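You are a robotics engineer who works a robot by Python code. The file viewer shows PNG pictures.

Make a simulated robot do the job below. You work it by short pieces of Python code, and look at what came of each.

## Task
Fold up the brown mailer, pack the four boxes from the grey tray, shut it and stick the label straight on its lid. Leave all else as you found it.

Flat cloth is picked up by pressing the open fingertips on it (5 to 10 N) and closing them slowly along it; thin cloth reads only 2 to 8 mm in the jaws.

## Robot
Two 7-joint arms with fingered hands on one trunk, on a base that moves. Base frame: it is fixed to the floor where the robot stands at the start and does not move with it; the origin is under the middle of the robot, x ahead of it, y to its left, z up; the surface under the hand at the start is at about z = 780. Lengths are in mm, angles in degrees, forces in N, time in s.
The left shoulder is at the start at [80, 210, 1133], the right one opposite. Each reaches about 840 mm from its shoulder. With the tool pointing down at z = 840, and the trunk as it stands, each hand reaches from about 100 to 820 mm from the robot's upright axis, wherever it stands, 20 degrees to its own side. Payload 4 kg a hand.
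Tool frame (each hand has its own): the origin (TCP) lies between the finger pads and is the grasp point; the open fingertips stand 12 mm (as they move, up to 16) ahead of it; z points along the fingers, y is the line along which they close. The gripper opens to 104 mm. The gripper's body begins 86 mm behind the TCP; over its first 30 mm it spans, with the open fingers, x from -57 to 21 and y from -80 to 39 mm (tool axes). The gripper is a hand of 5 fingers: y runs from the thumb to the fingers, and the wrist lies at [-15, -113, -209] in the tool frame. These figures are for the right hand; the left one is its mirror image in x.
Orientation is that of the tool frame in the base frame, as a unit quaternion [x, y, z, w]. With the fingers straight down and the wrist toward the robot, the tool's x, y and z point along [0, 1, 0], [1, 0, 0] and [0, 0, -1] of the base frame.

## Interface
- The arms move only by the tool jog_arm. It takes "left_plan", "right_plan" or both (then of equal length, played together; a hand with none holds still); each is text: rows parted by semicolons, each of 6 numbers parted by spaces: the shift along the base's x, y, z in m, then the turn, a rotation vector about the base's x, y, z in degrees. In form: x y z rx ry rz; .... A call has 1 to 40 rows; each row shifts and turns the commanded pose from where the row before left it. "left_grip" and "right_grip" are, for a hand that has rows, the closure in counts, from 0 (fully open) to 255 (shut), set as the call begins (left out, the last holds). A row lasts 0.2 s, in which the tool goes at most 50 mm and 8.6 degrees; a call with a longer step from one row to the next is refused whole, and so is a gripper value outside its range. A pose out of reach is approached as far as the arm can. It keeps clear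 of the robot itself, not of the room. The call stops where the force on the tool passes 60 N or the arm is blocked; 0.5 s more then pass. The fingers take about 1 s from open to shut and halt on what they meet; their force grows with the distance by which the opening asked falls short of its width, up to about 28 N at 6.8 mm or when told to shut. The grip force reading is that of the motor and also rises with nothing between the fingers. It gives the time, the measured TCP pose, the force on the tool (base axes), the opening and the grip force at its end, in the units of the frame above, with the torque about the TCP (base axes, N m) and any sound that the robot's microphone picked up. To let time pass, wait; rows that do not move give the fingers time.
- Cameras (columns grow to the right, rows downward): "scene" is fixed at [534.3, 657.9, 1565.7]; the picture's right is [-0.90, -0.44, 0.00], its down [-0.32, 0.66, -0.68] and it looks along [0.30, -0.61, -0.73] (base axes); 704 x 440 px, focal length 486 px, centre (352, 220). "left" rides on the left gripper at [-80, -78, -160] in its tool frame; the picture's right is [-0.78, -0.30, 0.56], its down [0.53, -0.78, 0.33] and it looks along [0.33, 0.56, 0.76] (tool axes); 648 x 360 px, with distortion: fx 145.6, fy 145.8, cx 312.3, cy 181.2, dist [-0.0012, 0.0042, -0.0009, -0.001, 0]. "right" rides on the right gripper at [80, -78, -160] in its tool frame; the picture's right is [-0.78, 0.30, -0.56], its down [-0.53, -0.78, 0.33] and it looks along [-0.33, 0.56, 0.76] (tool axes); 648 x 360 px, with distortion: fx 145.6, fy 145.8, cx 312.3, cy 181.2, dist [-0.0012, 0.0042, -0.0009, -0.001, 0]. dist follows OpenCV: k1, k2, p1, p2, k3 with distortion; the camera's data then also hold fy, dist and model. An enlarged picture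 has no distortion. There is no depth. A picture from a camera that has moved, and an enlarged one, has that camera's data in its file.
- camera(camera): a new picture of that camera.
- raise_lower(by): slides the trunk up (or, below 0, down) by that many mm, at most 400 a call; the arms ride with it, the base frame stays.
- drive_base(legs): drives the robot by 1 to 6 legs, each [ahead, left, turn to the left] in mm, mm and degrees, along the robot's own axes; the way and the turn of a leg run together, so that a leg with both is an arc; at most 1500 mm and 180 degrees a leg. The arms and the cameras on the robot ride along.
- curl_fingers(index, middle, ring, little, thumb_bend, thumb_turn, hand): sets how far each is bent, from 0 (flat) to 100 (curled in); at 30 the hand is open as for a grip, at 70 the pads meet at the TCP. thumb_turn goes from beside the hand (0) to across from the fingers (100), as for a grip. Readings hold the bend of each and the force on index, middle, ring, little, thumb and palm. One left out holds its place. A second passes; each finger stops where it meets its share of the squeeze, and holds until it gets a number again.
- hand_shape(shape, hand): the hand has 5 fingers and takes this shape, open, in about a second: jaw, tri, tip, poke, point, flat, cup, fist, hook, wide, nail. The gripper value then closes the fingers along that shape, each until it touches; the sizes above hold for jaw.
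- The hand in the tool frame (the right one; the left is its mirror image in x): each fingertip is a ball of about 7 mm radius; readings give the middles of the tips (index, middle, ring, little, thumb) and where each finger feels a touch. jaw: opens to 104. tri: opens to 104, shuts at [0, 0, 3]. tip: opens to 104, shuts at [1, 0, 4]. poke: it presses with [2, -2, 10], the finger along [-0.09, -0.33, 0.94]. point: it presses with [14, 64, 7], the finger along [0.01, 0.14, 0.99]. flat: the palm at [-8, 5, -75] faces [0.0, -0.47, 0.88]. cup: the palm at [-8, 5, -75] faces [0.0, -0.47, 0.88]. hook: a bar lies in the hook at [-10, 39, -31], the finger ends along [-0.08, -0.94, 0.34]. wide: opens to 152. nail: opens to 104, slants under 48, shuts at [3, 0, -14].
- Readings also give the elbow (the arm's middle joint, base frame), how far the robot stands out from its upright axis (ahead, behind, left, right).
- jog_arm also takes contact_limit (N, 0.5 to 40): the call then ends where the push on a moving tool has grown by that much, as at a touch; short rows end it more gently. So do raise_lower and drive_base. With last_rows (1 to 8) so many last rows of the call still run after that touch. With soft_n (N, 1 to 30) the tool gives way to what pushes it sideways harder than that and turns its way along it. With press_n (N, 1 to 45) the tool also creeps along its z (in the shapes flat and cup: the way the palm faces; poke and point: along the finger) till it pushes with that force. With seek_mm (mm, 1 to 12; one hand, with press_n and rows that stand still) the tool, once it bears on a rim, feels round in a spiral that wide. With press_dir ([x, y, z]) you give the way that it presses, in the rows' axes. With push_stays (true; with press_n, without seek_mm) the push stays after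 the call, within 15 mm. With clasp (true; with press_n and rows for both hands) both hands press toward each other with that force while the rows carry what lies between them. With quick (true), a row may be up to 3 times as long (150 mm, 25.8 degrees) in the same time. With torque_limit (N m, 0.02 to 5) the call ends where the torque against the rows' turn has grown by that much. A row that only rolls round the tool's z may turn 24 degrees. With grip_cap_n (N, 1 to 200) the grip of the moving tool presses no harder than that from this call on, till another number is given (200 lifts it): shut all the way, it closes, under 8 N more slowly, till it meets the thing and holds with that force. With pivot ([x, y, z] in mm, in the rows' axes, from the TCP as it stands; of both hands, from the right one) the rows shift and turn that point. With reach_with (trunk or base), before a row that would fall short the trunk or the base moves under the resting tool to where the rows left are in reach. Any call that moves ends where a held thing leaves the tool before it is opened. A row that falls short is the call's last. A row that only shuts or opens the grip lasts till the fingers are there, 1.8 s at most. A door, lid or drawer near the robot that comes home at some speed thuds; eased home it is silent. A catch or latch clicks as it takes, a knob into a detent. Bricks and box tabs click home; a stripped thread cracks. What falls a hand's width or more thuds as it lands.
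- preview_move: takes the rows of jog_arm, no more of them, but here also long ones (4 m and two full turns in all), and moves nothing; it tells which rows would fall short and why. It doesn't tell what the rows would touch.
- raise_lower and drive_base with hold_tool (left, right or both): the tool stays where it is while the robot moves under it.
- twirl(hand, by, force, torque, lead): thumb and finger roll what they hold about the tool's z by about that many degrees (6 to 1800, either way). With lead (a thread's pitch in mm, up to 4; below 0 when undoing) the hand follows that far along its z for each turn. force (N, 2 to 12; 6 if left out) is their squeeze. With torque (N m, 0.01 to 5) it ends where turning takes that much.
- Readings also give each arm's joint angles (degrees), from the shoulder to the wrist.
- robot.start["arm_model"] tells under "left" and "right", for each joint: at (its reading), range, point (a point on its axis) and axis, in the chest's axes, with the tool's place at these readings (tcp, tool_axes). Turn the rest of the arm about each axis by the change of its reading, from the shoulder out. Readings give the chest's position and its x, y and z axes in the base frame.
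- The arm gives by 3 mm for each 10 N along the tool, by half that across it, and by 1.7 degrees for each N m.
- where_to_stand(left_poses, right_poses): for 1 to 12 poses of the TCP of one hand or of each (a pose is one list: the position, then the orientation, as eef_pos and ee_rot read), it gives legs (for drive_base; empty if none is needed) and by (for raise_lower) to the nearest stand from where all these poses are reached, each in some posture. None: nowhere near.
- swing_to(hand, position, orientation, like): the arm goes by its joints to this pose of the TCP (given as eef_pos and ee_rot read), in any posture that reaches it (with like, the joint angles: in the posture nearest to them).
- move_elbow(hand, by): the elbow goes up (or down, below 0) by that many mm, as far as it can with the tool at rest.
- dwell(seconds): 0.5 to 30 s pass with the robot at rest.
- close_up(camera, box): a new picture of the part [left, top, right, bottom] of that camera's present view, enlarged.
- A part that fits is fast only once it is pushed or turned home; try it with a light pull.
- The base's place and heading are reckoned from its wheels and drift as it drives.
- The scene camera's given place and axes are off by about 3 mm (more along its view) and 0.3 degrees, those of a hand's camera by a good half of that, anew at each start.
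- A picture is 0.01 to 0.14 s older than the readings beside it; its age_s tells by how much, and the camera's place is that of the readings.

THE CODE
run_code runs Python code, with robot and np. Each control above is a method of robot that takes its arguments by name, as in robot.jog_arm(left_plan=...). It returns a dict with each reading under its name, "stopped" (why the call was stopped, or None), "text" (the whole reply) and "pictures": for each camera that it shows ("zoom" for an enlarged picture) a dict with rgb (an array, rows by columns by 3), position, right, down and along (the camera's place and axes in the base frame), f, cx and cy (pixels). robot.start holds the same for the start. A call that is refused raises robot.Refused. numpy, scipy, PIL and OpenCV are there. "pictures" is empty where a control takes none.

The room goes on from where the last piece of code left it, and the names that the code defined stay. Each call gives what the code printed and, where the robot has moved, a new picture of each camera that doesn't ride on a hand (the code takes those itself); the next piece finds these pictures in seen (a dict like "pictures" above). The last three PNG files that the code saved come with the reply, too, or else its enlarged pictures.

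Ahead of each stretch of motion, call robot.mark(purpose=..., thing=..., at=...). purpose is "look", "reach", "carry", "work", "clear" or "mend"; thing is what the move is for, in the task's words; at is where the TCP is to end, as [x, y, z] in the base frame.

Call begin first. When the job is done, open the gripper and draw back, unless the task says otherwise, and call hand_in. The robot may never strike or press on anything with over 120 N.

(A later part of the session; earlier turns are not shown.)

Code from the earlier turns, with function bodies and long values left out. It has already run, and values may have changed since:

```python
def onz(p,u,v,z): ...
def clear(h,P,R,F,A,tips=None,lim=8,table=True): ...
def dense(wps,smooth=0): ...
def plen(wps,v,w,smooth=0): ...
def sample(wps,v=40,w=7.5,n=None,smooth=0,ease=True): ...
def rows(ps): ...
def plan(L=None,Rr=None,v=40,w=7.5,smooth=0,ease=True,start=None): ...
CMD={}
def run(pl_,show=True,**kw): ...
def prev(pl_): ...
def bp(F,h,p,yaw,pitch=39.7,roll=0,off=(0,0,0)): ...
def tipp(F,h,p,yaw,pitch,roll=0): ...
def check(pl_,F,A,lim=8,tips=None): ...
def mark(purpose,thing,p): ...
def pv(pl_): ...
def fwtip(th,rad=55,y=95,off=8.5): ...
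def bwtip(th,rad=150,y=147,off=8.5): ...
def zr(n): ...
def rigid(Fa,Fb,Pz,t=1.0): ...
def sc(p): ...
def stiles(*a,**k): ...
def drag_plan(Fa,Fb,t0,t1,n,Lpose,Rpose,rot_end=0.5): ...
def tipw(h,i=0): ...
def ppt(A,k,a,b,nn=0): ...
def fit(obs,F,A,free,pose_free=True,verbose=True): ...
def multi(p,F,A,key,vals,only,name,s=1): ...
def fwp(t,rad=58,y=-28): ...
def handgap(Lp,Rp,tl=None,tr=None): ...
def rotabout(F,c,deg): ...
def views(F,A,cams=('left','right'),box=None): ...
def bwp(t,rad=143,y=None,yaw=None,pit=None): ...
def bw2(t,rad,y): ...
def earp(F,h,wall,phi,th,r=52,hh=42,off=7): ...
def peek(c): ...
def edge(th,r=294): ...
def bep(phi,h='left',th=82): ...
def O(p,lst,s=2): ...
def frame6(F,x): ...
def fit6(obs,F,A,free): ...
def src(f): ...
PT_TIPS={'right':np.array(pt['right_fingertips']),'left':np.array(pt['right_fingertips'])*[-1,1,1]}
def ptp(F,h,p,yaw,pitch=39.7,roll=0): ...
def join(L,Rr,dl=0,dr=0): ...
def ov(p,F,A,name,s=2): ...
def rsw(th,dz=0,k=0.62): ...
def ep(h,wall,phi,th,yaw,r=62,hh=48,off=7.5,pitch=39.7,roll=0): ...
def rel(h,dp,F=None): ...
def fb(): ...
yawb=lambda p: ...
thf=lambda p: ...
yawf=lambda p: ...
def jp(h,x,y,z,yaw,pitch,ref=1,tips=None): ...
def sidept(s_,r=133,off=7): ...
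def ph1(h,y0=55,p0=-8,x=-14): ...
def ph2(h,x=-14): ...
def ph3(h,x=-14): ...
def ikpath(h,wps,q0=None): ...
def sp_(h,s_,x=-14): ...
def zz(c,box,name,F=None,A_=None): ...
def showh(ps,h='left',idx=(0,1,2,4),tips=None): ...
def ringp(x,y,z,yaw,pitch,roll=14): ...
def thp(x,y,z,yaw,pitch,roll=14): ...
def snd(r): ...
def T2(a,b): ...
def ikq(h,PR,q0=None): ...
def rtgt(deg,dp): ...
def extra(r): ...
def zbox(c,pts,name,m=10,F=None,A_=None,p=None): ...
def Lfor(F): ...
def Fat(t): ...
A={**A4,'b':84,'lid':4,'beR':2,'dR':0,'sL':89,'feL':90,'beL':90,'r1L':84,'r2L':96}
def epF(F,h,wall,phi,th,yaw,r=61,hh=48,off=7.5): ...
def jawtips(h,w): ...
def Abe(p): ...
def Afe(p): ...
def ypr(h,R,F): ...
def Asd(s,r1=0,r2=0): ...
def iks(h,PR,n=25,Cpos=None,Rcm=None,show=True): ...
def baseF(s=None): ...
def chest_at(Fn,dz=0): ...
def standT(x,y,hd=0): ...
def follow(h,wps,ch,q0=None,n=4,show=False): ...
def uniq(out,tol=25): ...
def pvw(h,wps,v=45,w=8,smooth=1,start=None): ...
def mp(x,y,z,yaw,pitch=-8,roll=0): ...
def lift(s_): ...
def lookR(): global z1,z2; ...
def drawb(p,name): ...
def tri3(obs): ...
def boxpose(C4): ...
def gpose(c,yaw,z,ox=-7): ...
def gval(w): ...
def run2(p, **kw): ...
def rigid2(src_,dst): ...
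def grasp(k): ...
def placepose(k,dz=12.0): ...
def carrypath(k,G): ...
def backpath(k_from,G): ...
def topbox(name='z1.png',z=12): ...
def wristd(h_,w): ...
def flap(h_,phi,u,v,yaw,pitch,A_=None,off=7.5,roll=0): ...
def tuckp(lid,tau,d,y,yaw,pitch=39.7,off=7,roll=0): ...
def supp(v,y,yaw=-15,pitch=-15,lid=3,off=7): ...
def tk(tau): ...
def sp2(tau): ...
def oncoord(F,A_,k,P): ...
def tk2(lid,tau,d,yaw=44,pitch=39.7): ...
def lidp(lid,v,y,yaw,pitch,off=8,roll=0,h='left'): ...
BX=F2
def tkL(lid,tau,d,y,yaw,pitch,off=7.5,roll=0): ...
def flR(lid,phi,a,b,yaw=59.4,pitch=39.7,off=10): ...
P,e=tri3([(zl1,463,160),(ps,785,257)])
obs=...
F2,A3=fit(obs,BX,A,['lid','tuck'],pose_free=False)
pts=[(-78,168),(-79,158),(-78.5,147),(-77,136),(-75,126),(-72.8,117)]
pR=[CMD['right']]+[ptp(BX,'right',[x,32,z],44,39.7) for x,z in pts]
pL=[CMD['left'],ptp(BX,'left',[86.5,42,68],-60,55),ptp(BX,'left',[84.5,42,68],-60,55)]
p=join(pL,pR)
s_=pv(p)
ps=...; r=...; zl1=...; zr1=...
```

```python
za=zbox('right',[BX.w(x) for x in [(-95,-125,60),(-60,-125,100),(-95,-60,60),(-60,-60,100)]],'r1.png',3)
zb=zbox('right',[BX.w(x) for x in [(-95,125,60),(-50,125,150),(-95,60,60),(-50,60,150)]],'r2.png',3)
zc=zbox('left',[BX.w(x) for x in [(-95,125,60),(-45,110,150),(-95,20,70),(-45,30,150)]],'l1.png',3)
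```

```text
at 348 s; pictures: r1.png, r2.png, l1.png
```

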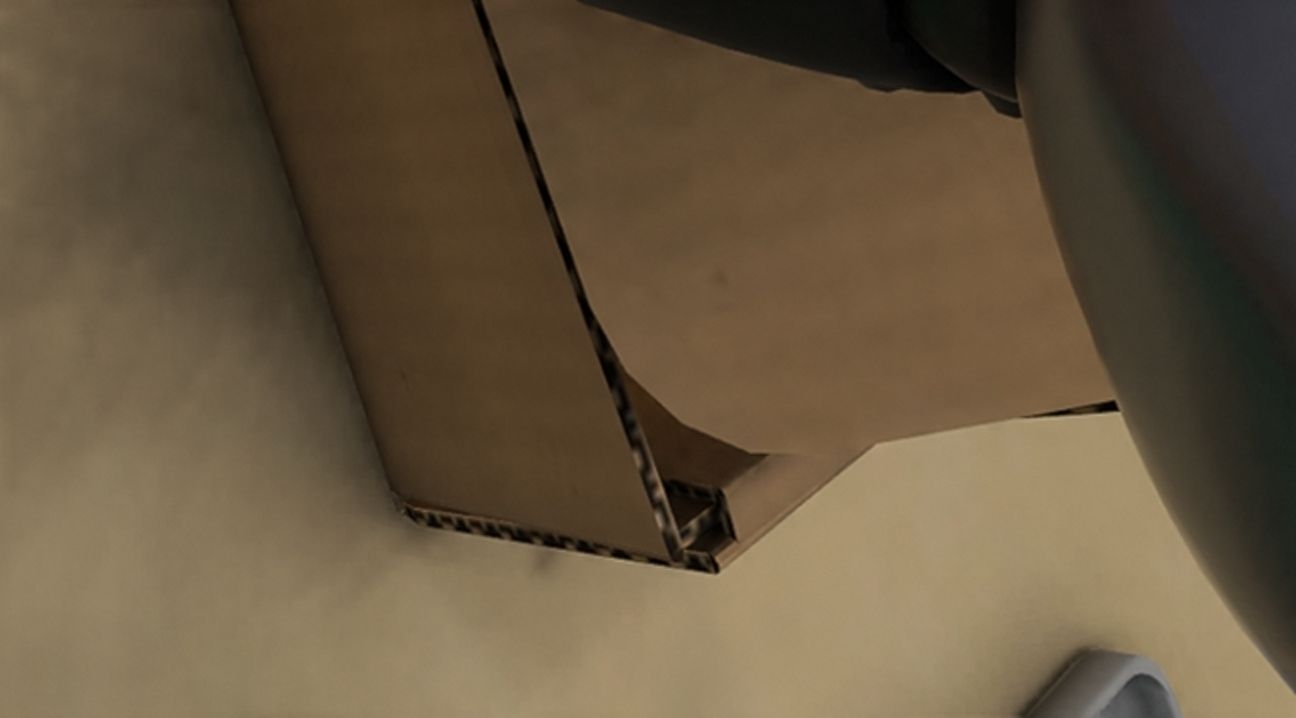

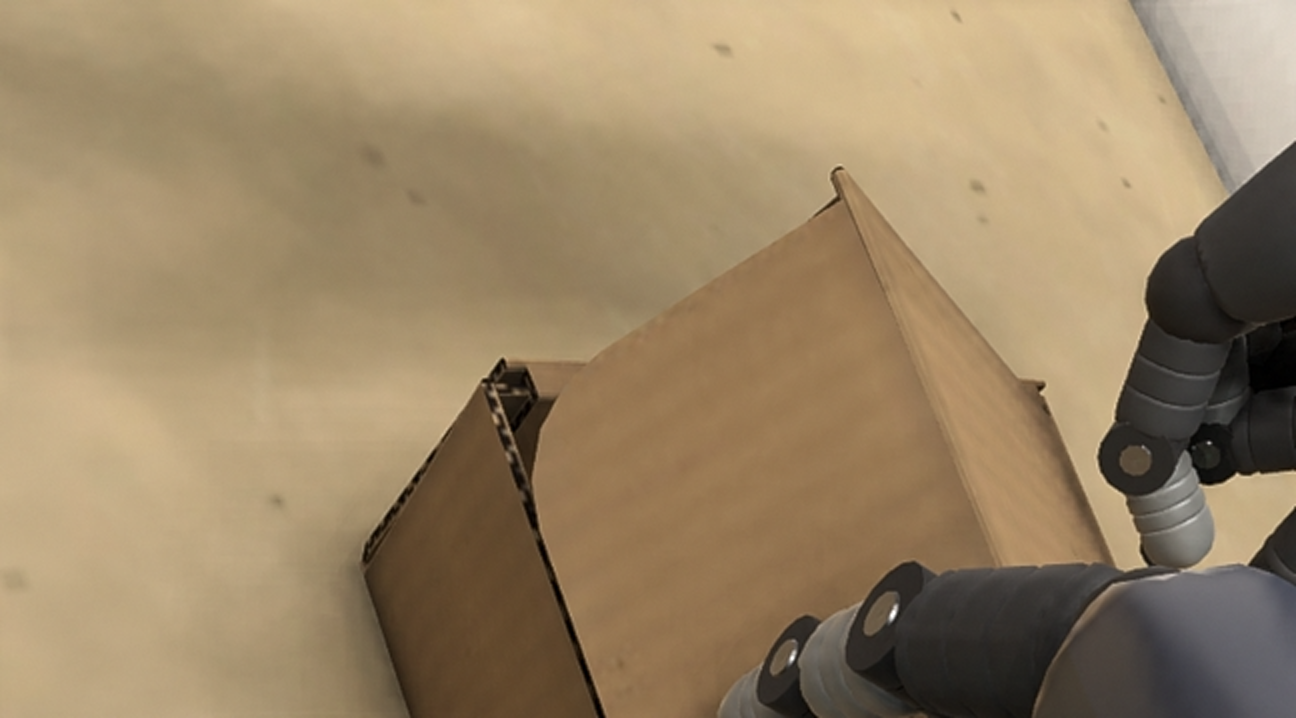

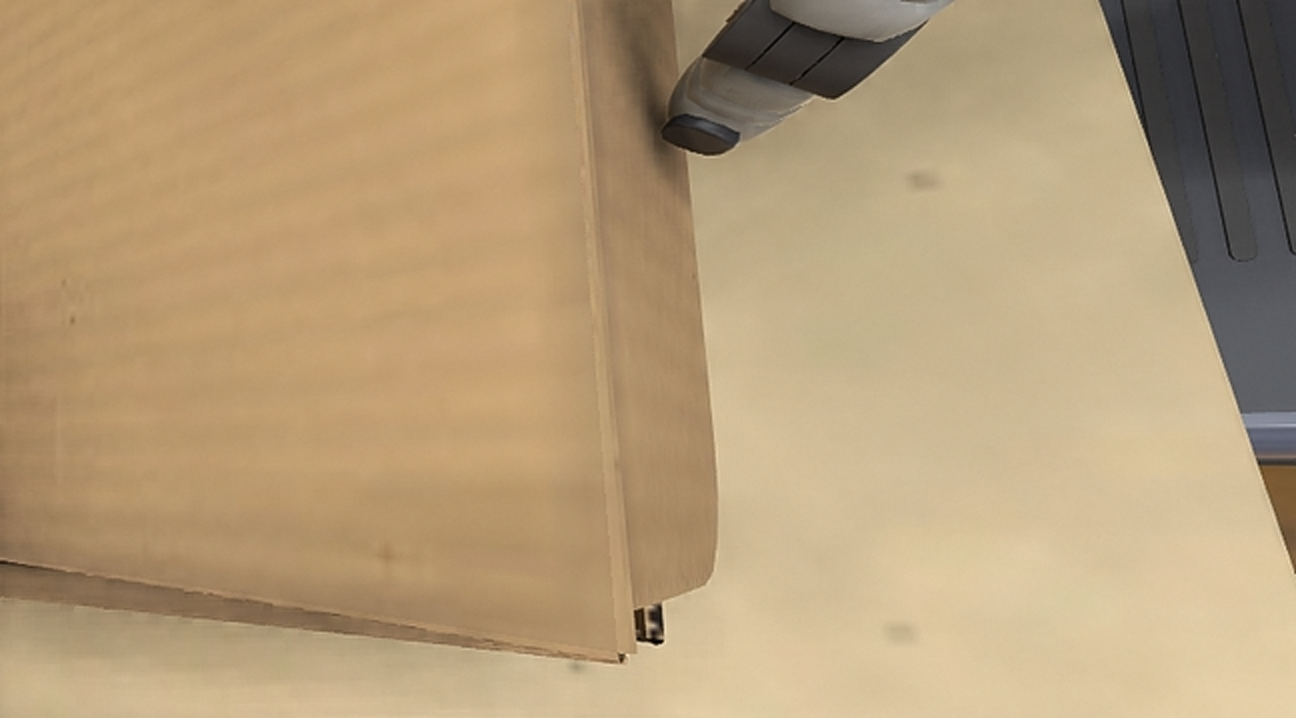

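```python
def plane_of(p,a,b):
    r=lambda u,v:p['right']*(u/2-p['cx'])/p['f']+p['down']*(v/2-p['cy'])/p['f']+p['along']
    n=np.cross(r(*a),r(*b)); n/=np.linalg.norm(n); return n,n@p['position']
def line_at(pls,F,y):
    M=np.array([x[0] for x in pls]+[F.wv([0,1,0])]); b=np.array([x[1] for x in pls]+[F.wv([0,1,0])@F.w([0,y,0])])
    return F.l(np.linalg.lstsq(M,b,rcond=None)[0]).round(1)
pr_=plane_of(zb,(540,530),(603,717)); pr2=plane_of(za,(588,305),(483,0)); pl2=plane_of(zc,(717,480),(675,0))
for y in(80,40,0): print('tuck edge',line_at([pr_,pl2],BX,y),line_at([pr2,pl2],BX,y))
P,e=tri3([(zb,487,383),(zc,660,643)]); print('wall top L',BX.l(P).round(1),e)
P,e=tri3([(zb,838,171),(zc,621,660)]); print('lid corner',BX.l(P).round(1),e)
print(BX.l(onz(zb,487/2,383/2,BX.o[2]+76)).round(1),BX.l(onz(zc,660/2,643/2,BX.o[2]+76)).round(1),BX.l(onz(za,677/2,556/2,BX.o[2]+76)).round(1))
print(BX.l(za['position']),BX.l(zc['position']))
```

```text
tuck edge [-82.2  80.   83.3] [-81.7  80.   84.6]
tuck edge [-83.2  40.   82.8] [-82.6  40.   84.3]
tuck edge [-84.1  -0.   82.2] [-83.4  -0.   84.1]
wall top L [-75.6 113.1  74.2] [0.6, 0.6]
lid corner [-49.7 105.5 143.9] [0.4, 0.4]
[-76.8 111.3  76. ] [-75.3 113.4  76. ] [ -80.1 -115.6   76. ]
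[-222.60764373  -18.73300388  275.2       ] [-16.41584056  87.12459059 258.        ]
at 348 s; pictures: none, as the robot has not moved
```

```python
pR=[CMD['right']]+[ptp(BX,'right',[x,32,z],44,39.7) for x,z in [(-68.5,116),(-64,114.8)]]
mark('work','tuck flap of the mailer',pR[-1][0])
r=run({'right':pR}); extra(r)
za=zbox('right',[BX.w(x) for x in [(-95,-125,60),(-60,-125,100),(-95,-60,60),(-60,-60,100)]],'r1.png',3)
zb=zbox('right',[BX.w(x) for x in [(-95,125,60),(-50,125,150),(-95,60,60),(-50,60,150)]],'r2.png',3)
zc=zbox('left',[BX.w(x) for x in [(-95,125,60),(-45,110,150),(-95,20,70),(-45,30,150)]],'l1.png',3)
print(BX.l(tipw('right')).round(1),BX.l(tipw('left')).round(1))
```

```text
right err [-3.5  1.3 -1.7] [0.  0.  0.1]
t 348.6 stopped: None
  left [802.0, 164.7, 864.5] F [2.8, -2.0, 1.4] T [-0.06, -0.03, 0.26] w 0.2 ff [3.6, 0.0, 0.1, 0.0, 0.0, 0.0] q [32.5, 83.7, -83.5, 37.0, 99.0, -76.6, -57.3]
  right [593.5, 139.5, 893.4] F [-3.4, 1.6, 3.1] T [0.09, -0.08, 0.14] w 0.0 ff [4.0, 0.0, 0.1, 0.0, 0.0, 0.0] q [-7.9, 61.1, -59.7, 82.1, 36.2, -79.2, 28.7]
  !! left_touch: [[-17.9, 60.9, -0.8], -, -, -, -]
  !! right_touch: [[9.1, 68.8, 5.5], -, -, -, -]
[-68.2  29.6 111.2] [86.4 41.4 67.1]
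at 349 s; pictures: scene, r1.png, r2.png, l1.png
```

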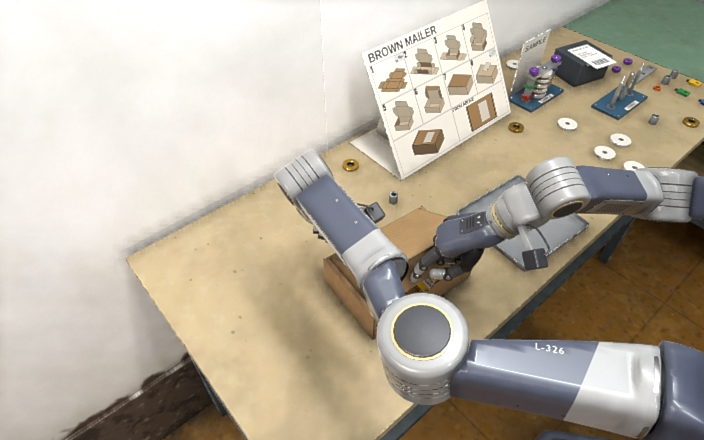

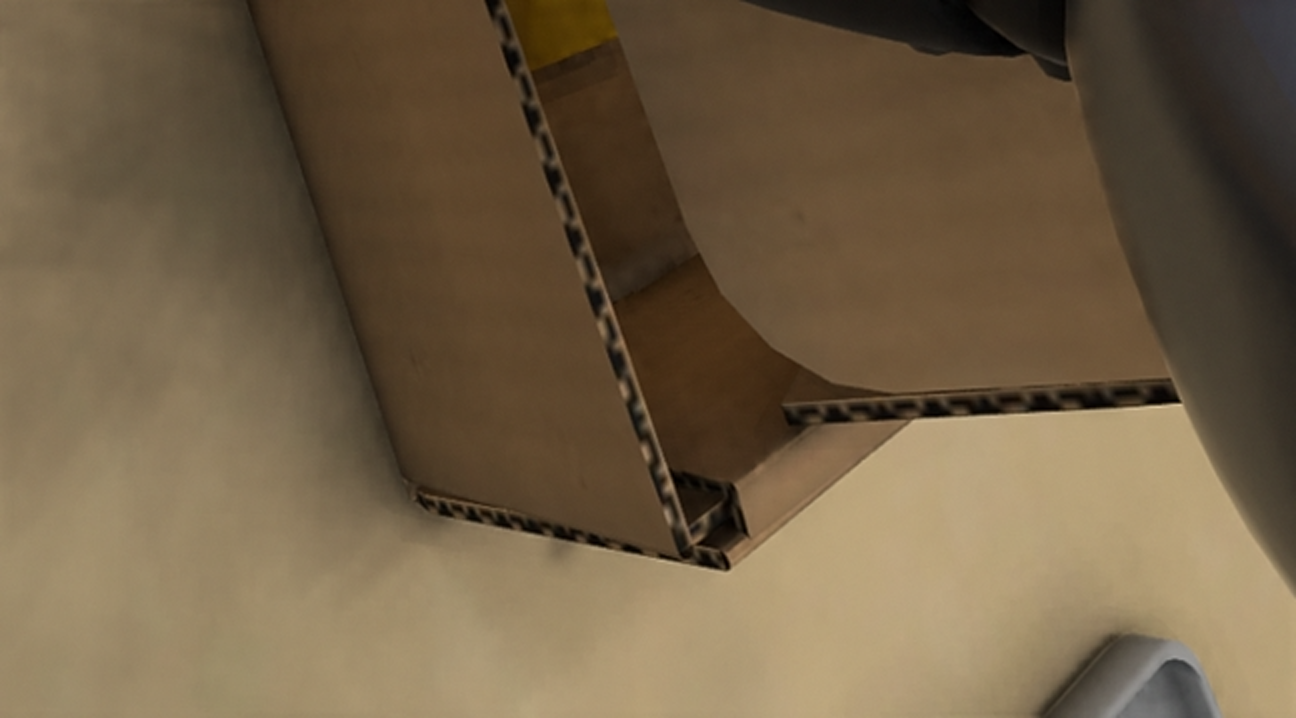

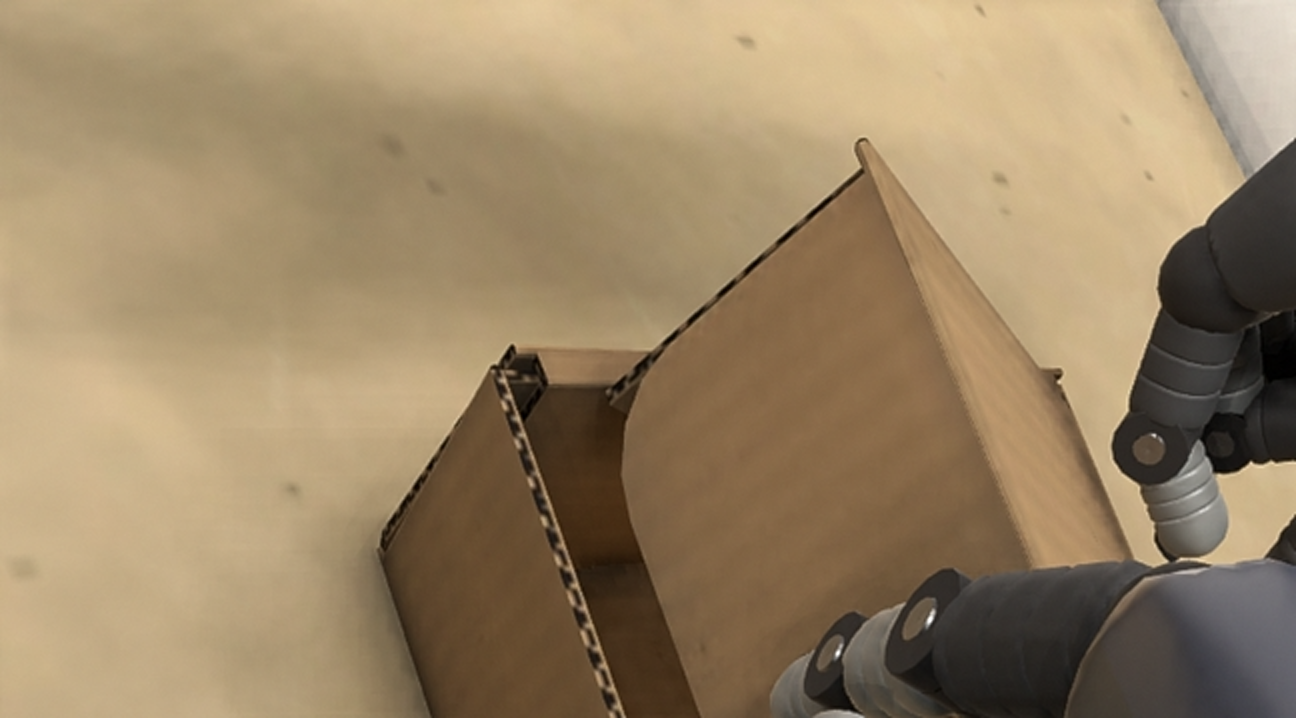

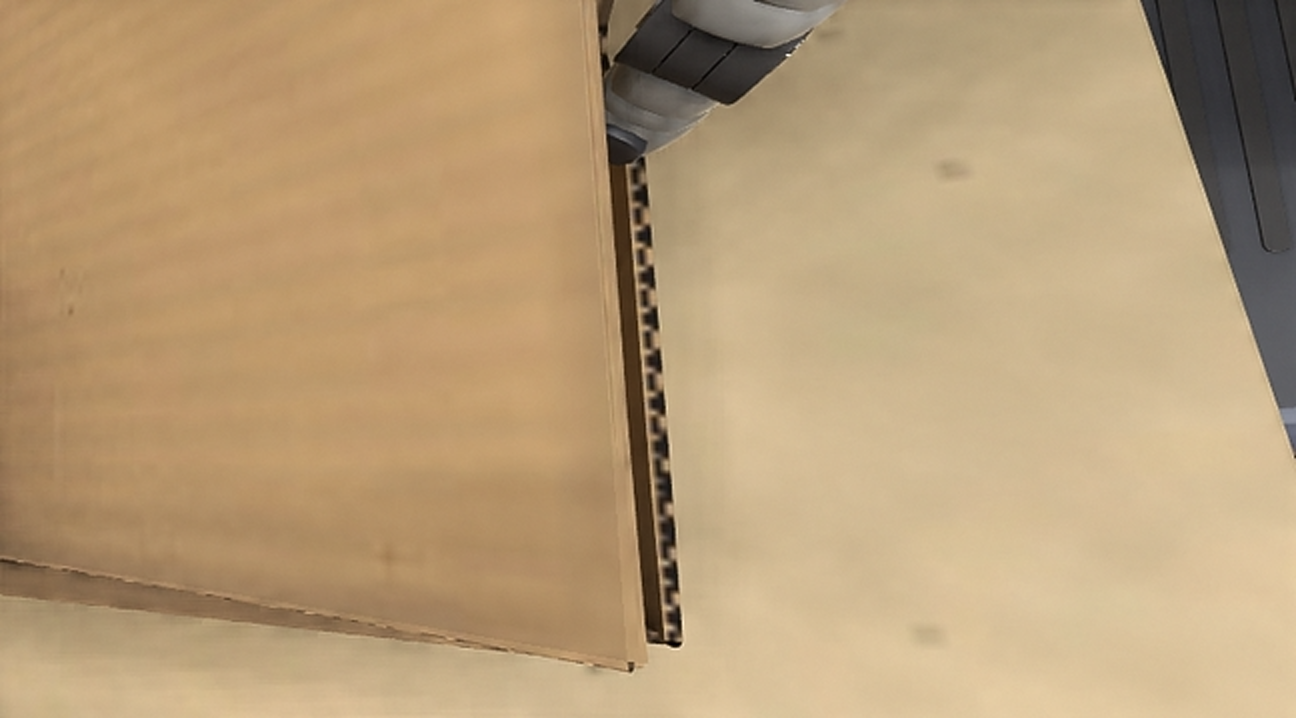

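```python
pR=[CMD['right']]+[ptp(BX,'right',[x,32,z],44,39.7) for x,z in [(-66,109),(-68.5,101),(-71,94)]]
mark('work','tuck flap of the mailer',pR[-1][0])
r=run({'right':pR}); extra(r)
zb=zbox('right',[BX.w(x) for x in [(-90,-120,30),(-30,-110,150),(-80,120,30),(-60,110,150)]],'r1.png',8)
zc=zbox('left',[BX.w(x) for x in [(-95,125,60),(-45,110,150),(-95,20,70),(-45,30,150)]],'l1.png',3)
print(BX.l(tipw('right')).round(1),BX.l(tipw('left')).round(1))
```

```text
right err [-2.1  0.6 -0.8] [ 0.  -0.2  0. ]
t 349.7 stopped: None
  left [801.9, 164.2, 863.0] F [2.5, -1.8, 0.1] T [-0.05, -0.05, 0.2] w 0.2 ff [3.4, 0.1, 0.1, 0.0, 0.0, 0.0] q [32.5, 83.7, -83.5, 37.1, 99.0, -76.5, -57.2]
  right [588.7, 142.1, 873.5] F [-1.8, 1.2, 1.4] T [0.05, -0.05, 0.14] w 0.0 ff [2.6, 0.1, 0.0, 0.1, 0.1, 0.1] q [-7.5, 58.2, -61.1, 82.8, 33.8, -77.5, 29.5]
  !! left_touch: [[-18.7, 59.8, 1.3], -, -, -, -]
  !! right_touch: [[11.1, 70.9, 4.2], -, -, -, -]
[-71.8  33.1  94. ] [86.5 40.9 65.6]
at 350 s; pictures: scene, r1.png, l1.png
```

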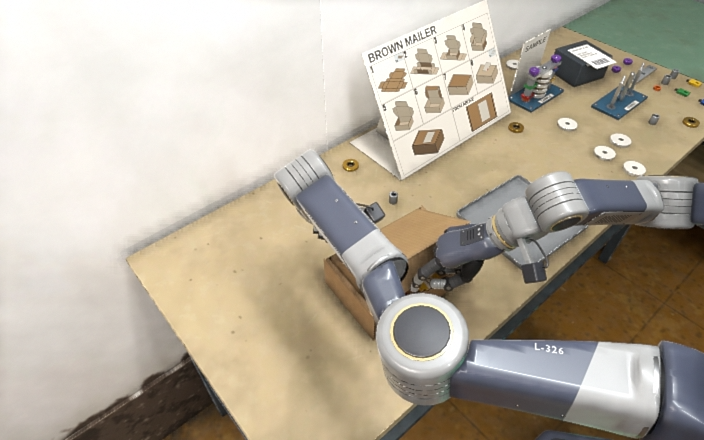

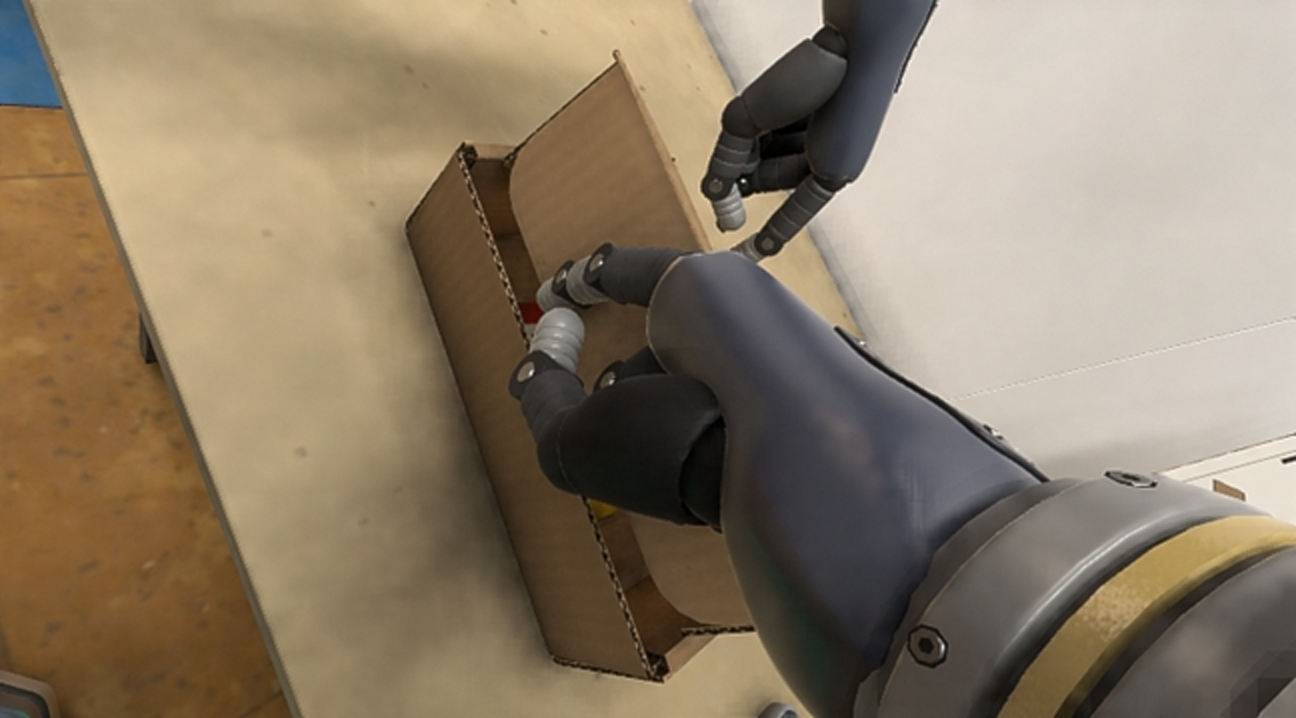

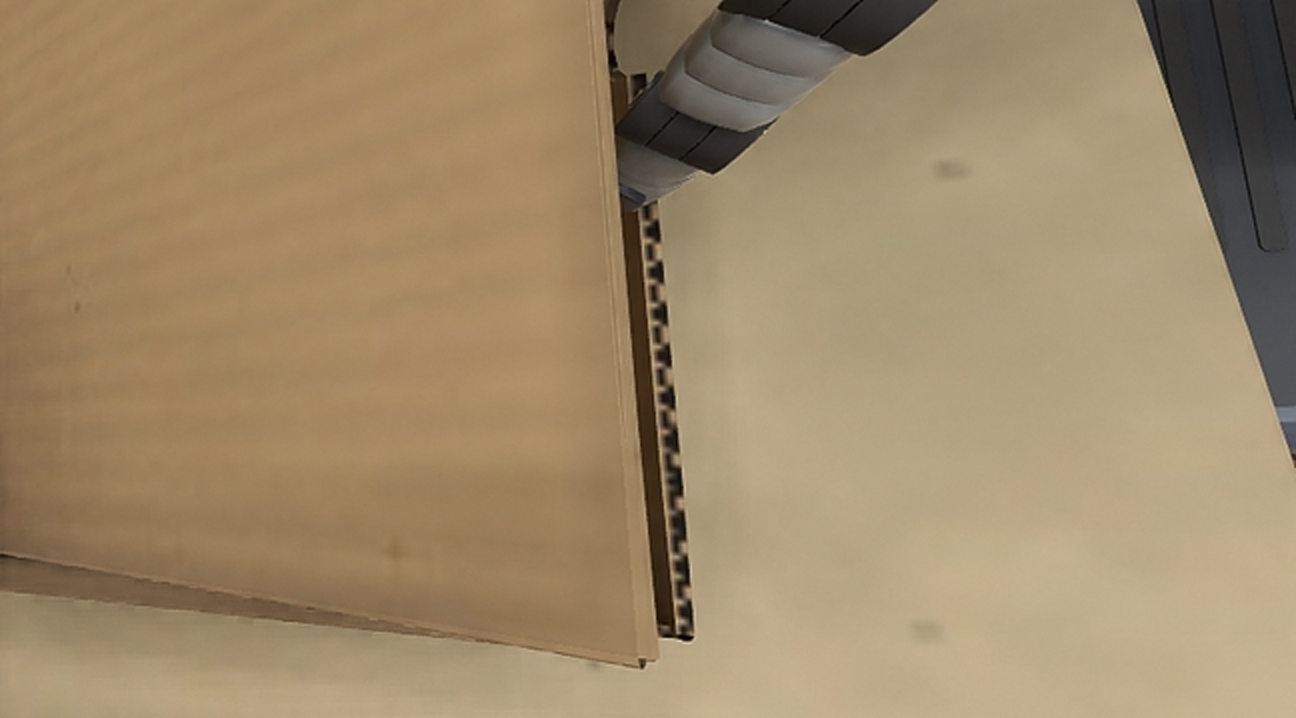

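```python
P,e=tri3([(zb,617,54),(zc,642,664)]); print('lid corner',BX.l(P).round(1),e)
P,e=tri3([(zb,461,150),(zc,688,636)]); print('wall top L',BX.l(P).round(1),e)
za=zbox('right',[BX.w(x) for x in [(-85,-125,60),(-40,-125,100),(-85,-80,60),(-40,-80,100)]],'r1.png',3)
zb2=zbox('right',[BX.w(x) for x in [(-85,125,60),(-40,125,100),(-85,80,60),(-40,80,100)]],'r2.png',3)
zc2=zbox('left',[BX.w(x) for x in [(100,125,50),(100,20,60),(0,125,70),(0,20,120)]],'l1.png',3)
```

```text
lid corner [-49.6 104.2 150.3] [1.1, 1.1]
wall top L [-77.1 111.4  79.2] [0.6, 0.6]
at 350 s; pictures: r1.png, r2.png, l1.png
```

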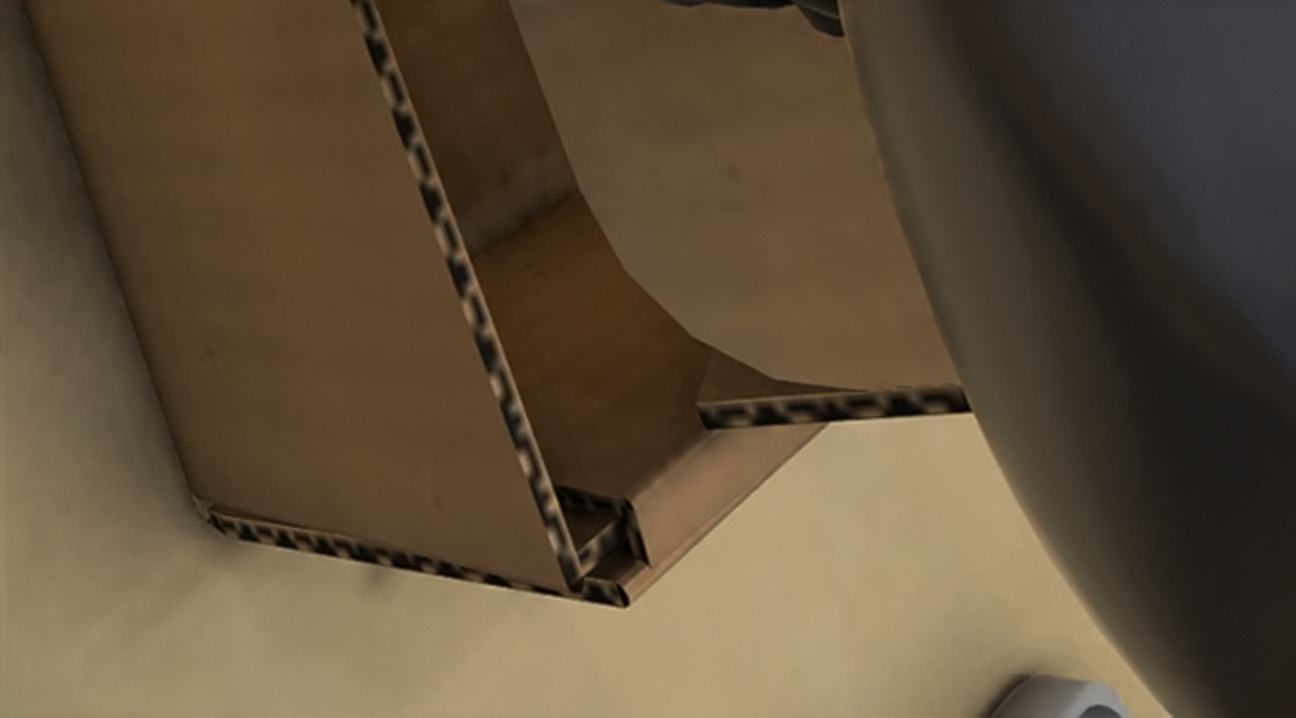

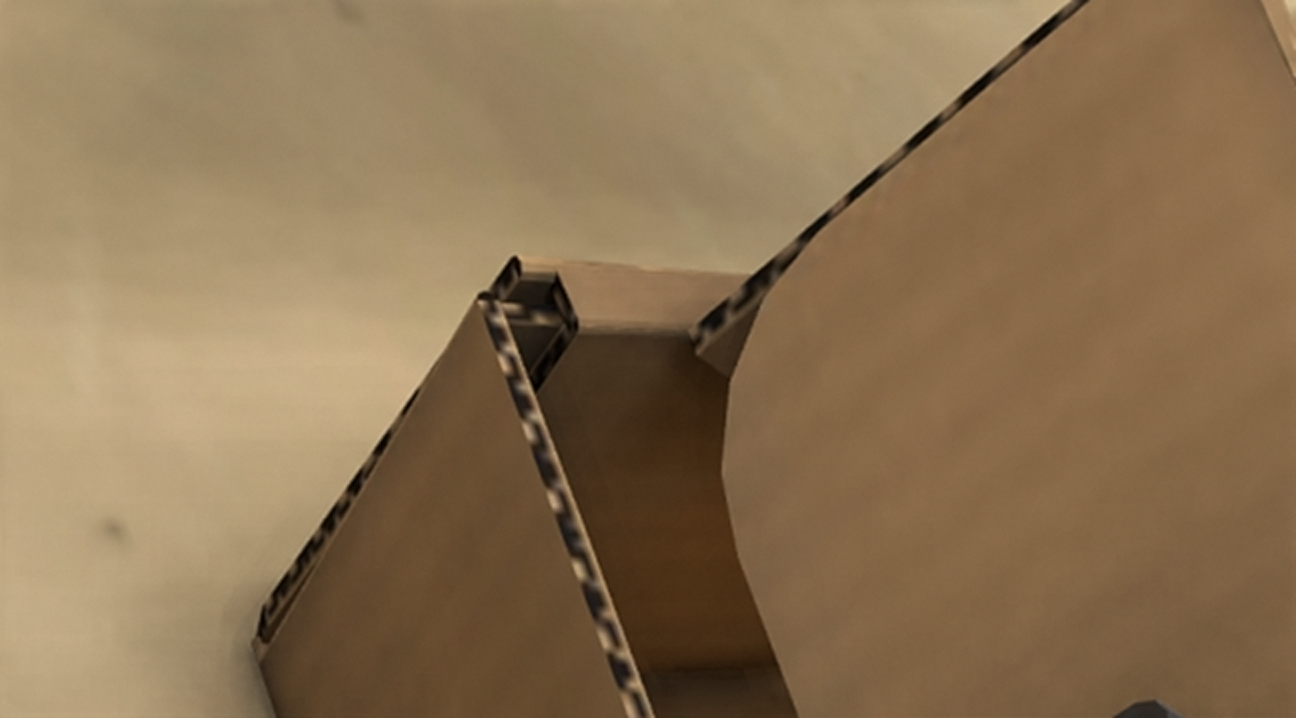

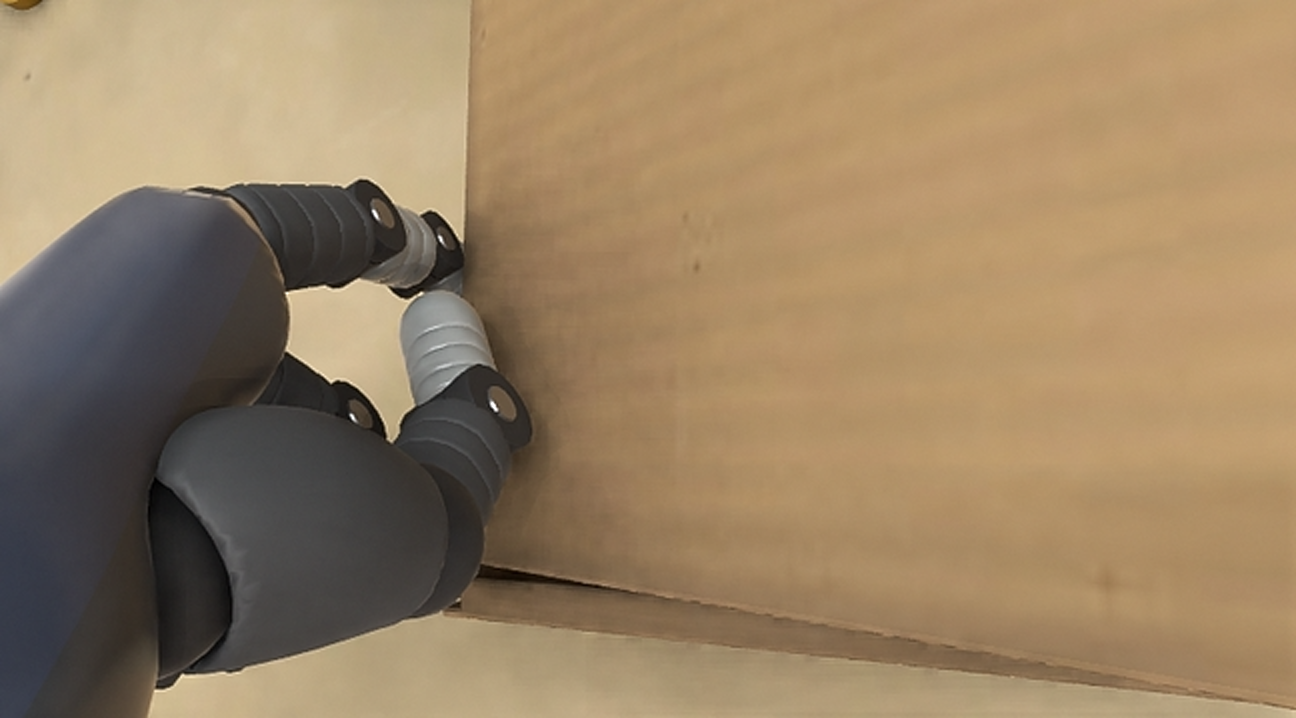

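```python
H=np.array([78,77.])
def onlid(al,v,off):
    a=np.radians(al); return H+v*np.array([-np.cos(a),np.sin(a)])+off*np.array([np.sin(a),np.cos(a)])
ptsL=[(86.3,73),(85.3,80),(80,85),onlid(28.3,18,7.8),onlid(28.3,42,7.8),onlid(28.3,66,7.8),onlid(25,67,6.5),onlid(21.5,67,5.5),onlid(19,67,5)]
ptsR=[(-71,94)]*6+[(-72,93),(-74,92),(-76,91.5)]
pL=[CMD['left']]+[ptp(BX,'left',[x,42,z],-60,55) for x,z in ptsL]
pR=[CMD['right']]+[ptp(BX,'right',[x,32,z],44,39.7) for x,z in ptsR]
print(np.round(ptsL,1)); print(min((handgap(a,b,PT_TIPS['left'],PT_TIPS['right']) for a,b in zip(pL,pR)),key=lambda x:x[0]))
p={'left':pL,'right':pR}; s_=pv(p); print(s_)
print(clear('left',*pL[6],BX,{**A,'b':89,'lid':62.7,'tuck':103},PT_TIPS['left'],12))
```

```text
[[ 86.3  73. ]
 [ 85.3  80. ]
 [ 80.   85. ]
 [ 65.8  92.4]
 [ 44.7 103.8]
 [ 23.6 115.2]
 [ 20.  111.2]
 [ 17.7 106.7]
 [ 16.3 103.5]]
(73, np.str_('t3'), np.str_('i2'))
every row is in reach
{'lid:i3': 0.4}
at 350 s; pictures: scene
```

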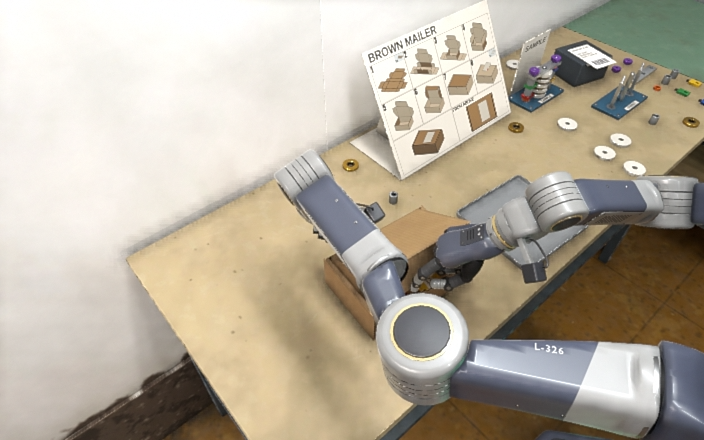

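```python
ptsL=[(86.3,73),(85.3,80),(80.5,85),onlid(28.3,13,7.8),onlid(28.3,30,7.8),onlid(28.3,48,7.8),onlid(28,64,7.8),onlid(25,67,6.5),onlid(21.5,67,5.5),onlid(19,67,5)]
ptsR=[(-71,94)]*7+[(-72,93),(-74,92),(-76,91.5)]
pL=[CMD['left']]+[ptp(BX,'left',[x,42,z],-60,55) for x,z in ptsL]
pR=[CMD['right']]+[ptp(BX,'right',[x,32,z],44,39.7) for x,z in ptsR]
mark('work','lid of the mailer',pL[-1][0])
r=run({'left':pL,'right':pR}); extra(r)
zb=zbox('right',[BX.w(x) for x in [(-90,-120,30),(-30,-110,150),(-80,120,30),(-60,110,150)]],'r1.png',8)
zc=zbox('left',[BX.w(x) for x in [(-95,125,60),(85,125,70),(-95,-120,70),(85,-120,70),(-55,-110,140)]],'l1.png',3)
print(BX.l(tipw('right')).round(1),BX.l(tipw('left')).round(1))
```

```text
left err [ 2.2 -1.8  5.4] [-1.3 -0.2  1.2]
right err [-3.5  2.4 -2.5] [-0.2  0.1  0.1]
t 352.5 stopped: None
  left [743.5, 197.3, 905.8] F [6.9, -0.5, 10.1] T [-0.73, 0.04, 0.46] w 0.2 ff [12.4, 0.0, 0.1, 0.1, 0.0, 0.1] q [48.1, 86.7, -84.2, 63.5, 100.2, -76.9, -44.9]
  right [583.0, 146.3, 869.3] F [-2.6, 1.0, -2.0] T [-0.1, 0.09, 0.19] w 95.9 ff [3.4, 0.0, 0.0, 0.1, 0.1, 0.0] q [-7.4, 57.9, -62.2, 83.4, 33.7, -77.6, 30.4]
  !! left_touch: [[-17.0, 69.0, 5.1], -, -, -, -]
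  !! right_touch: [[9.4, 63.7, -19.7], -, -, -, -]
[-83.7  30.1  88.7] [ 21.5  41.5 110.1]
at 353 s; pictures: scene, r1.png, l1.png
```

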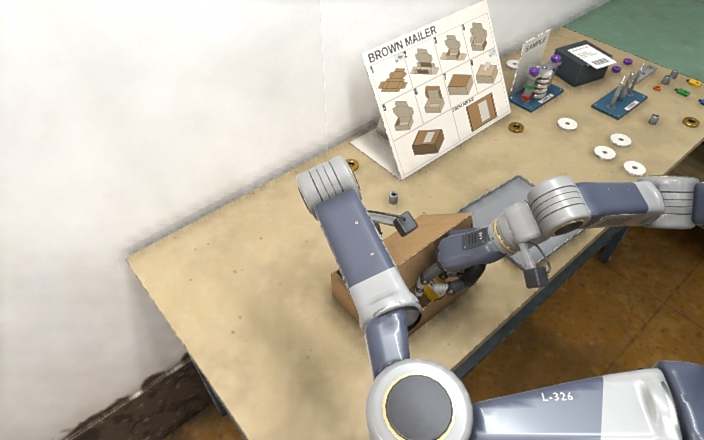

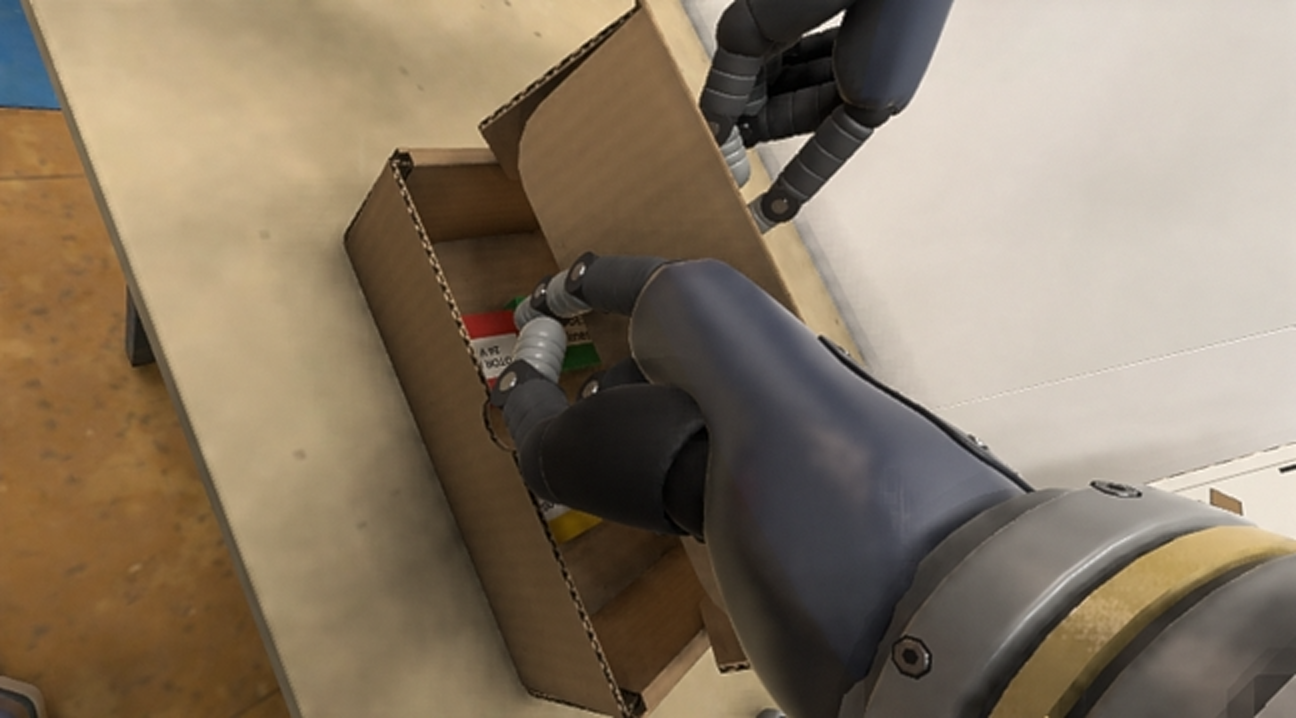

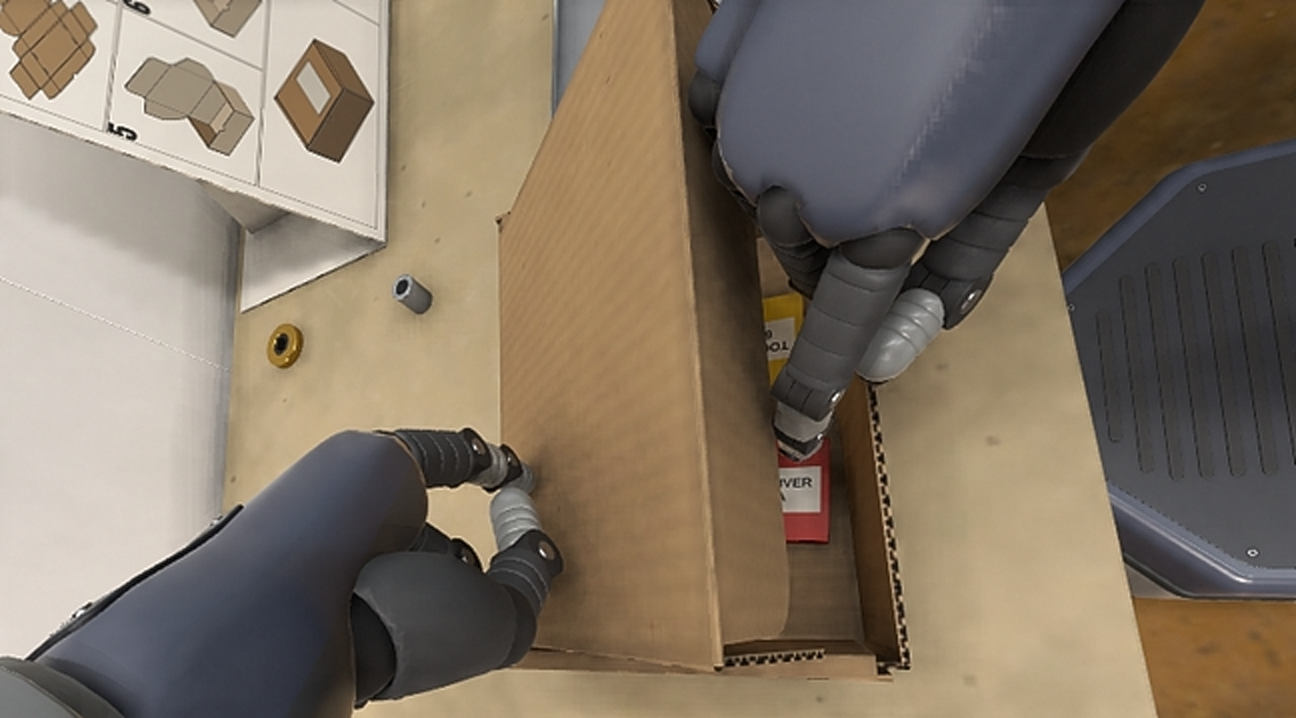

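```python
zb=zbox('right',[BX.w(x) for x in [(-125,-125,0),(-50,-110,200),(-125,125,0),(-50,110,200)]],'r1.png',4)
zc=zbox('left',[BX.w(x) for x in [(-115,125,60),(65,125,70),(-115,-120,70),(65,-120,70),(-55,-110,190)]],'l1.png',3)
ps=zz('scene',[320,195,500,350],'scene.png')
```

```text
at 353 s; pictures: r1.png, l1.png, scene.png
```

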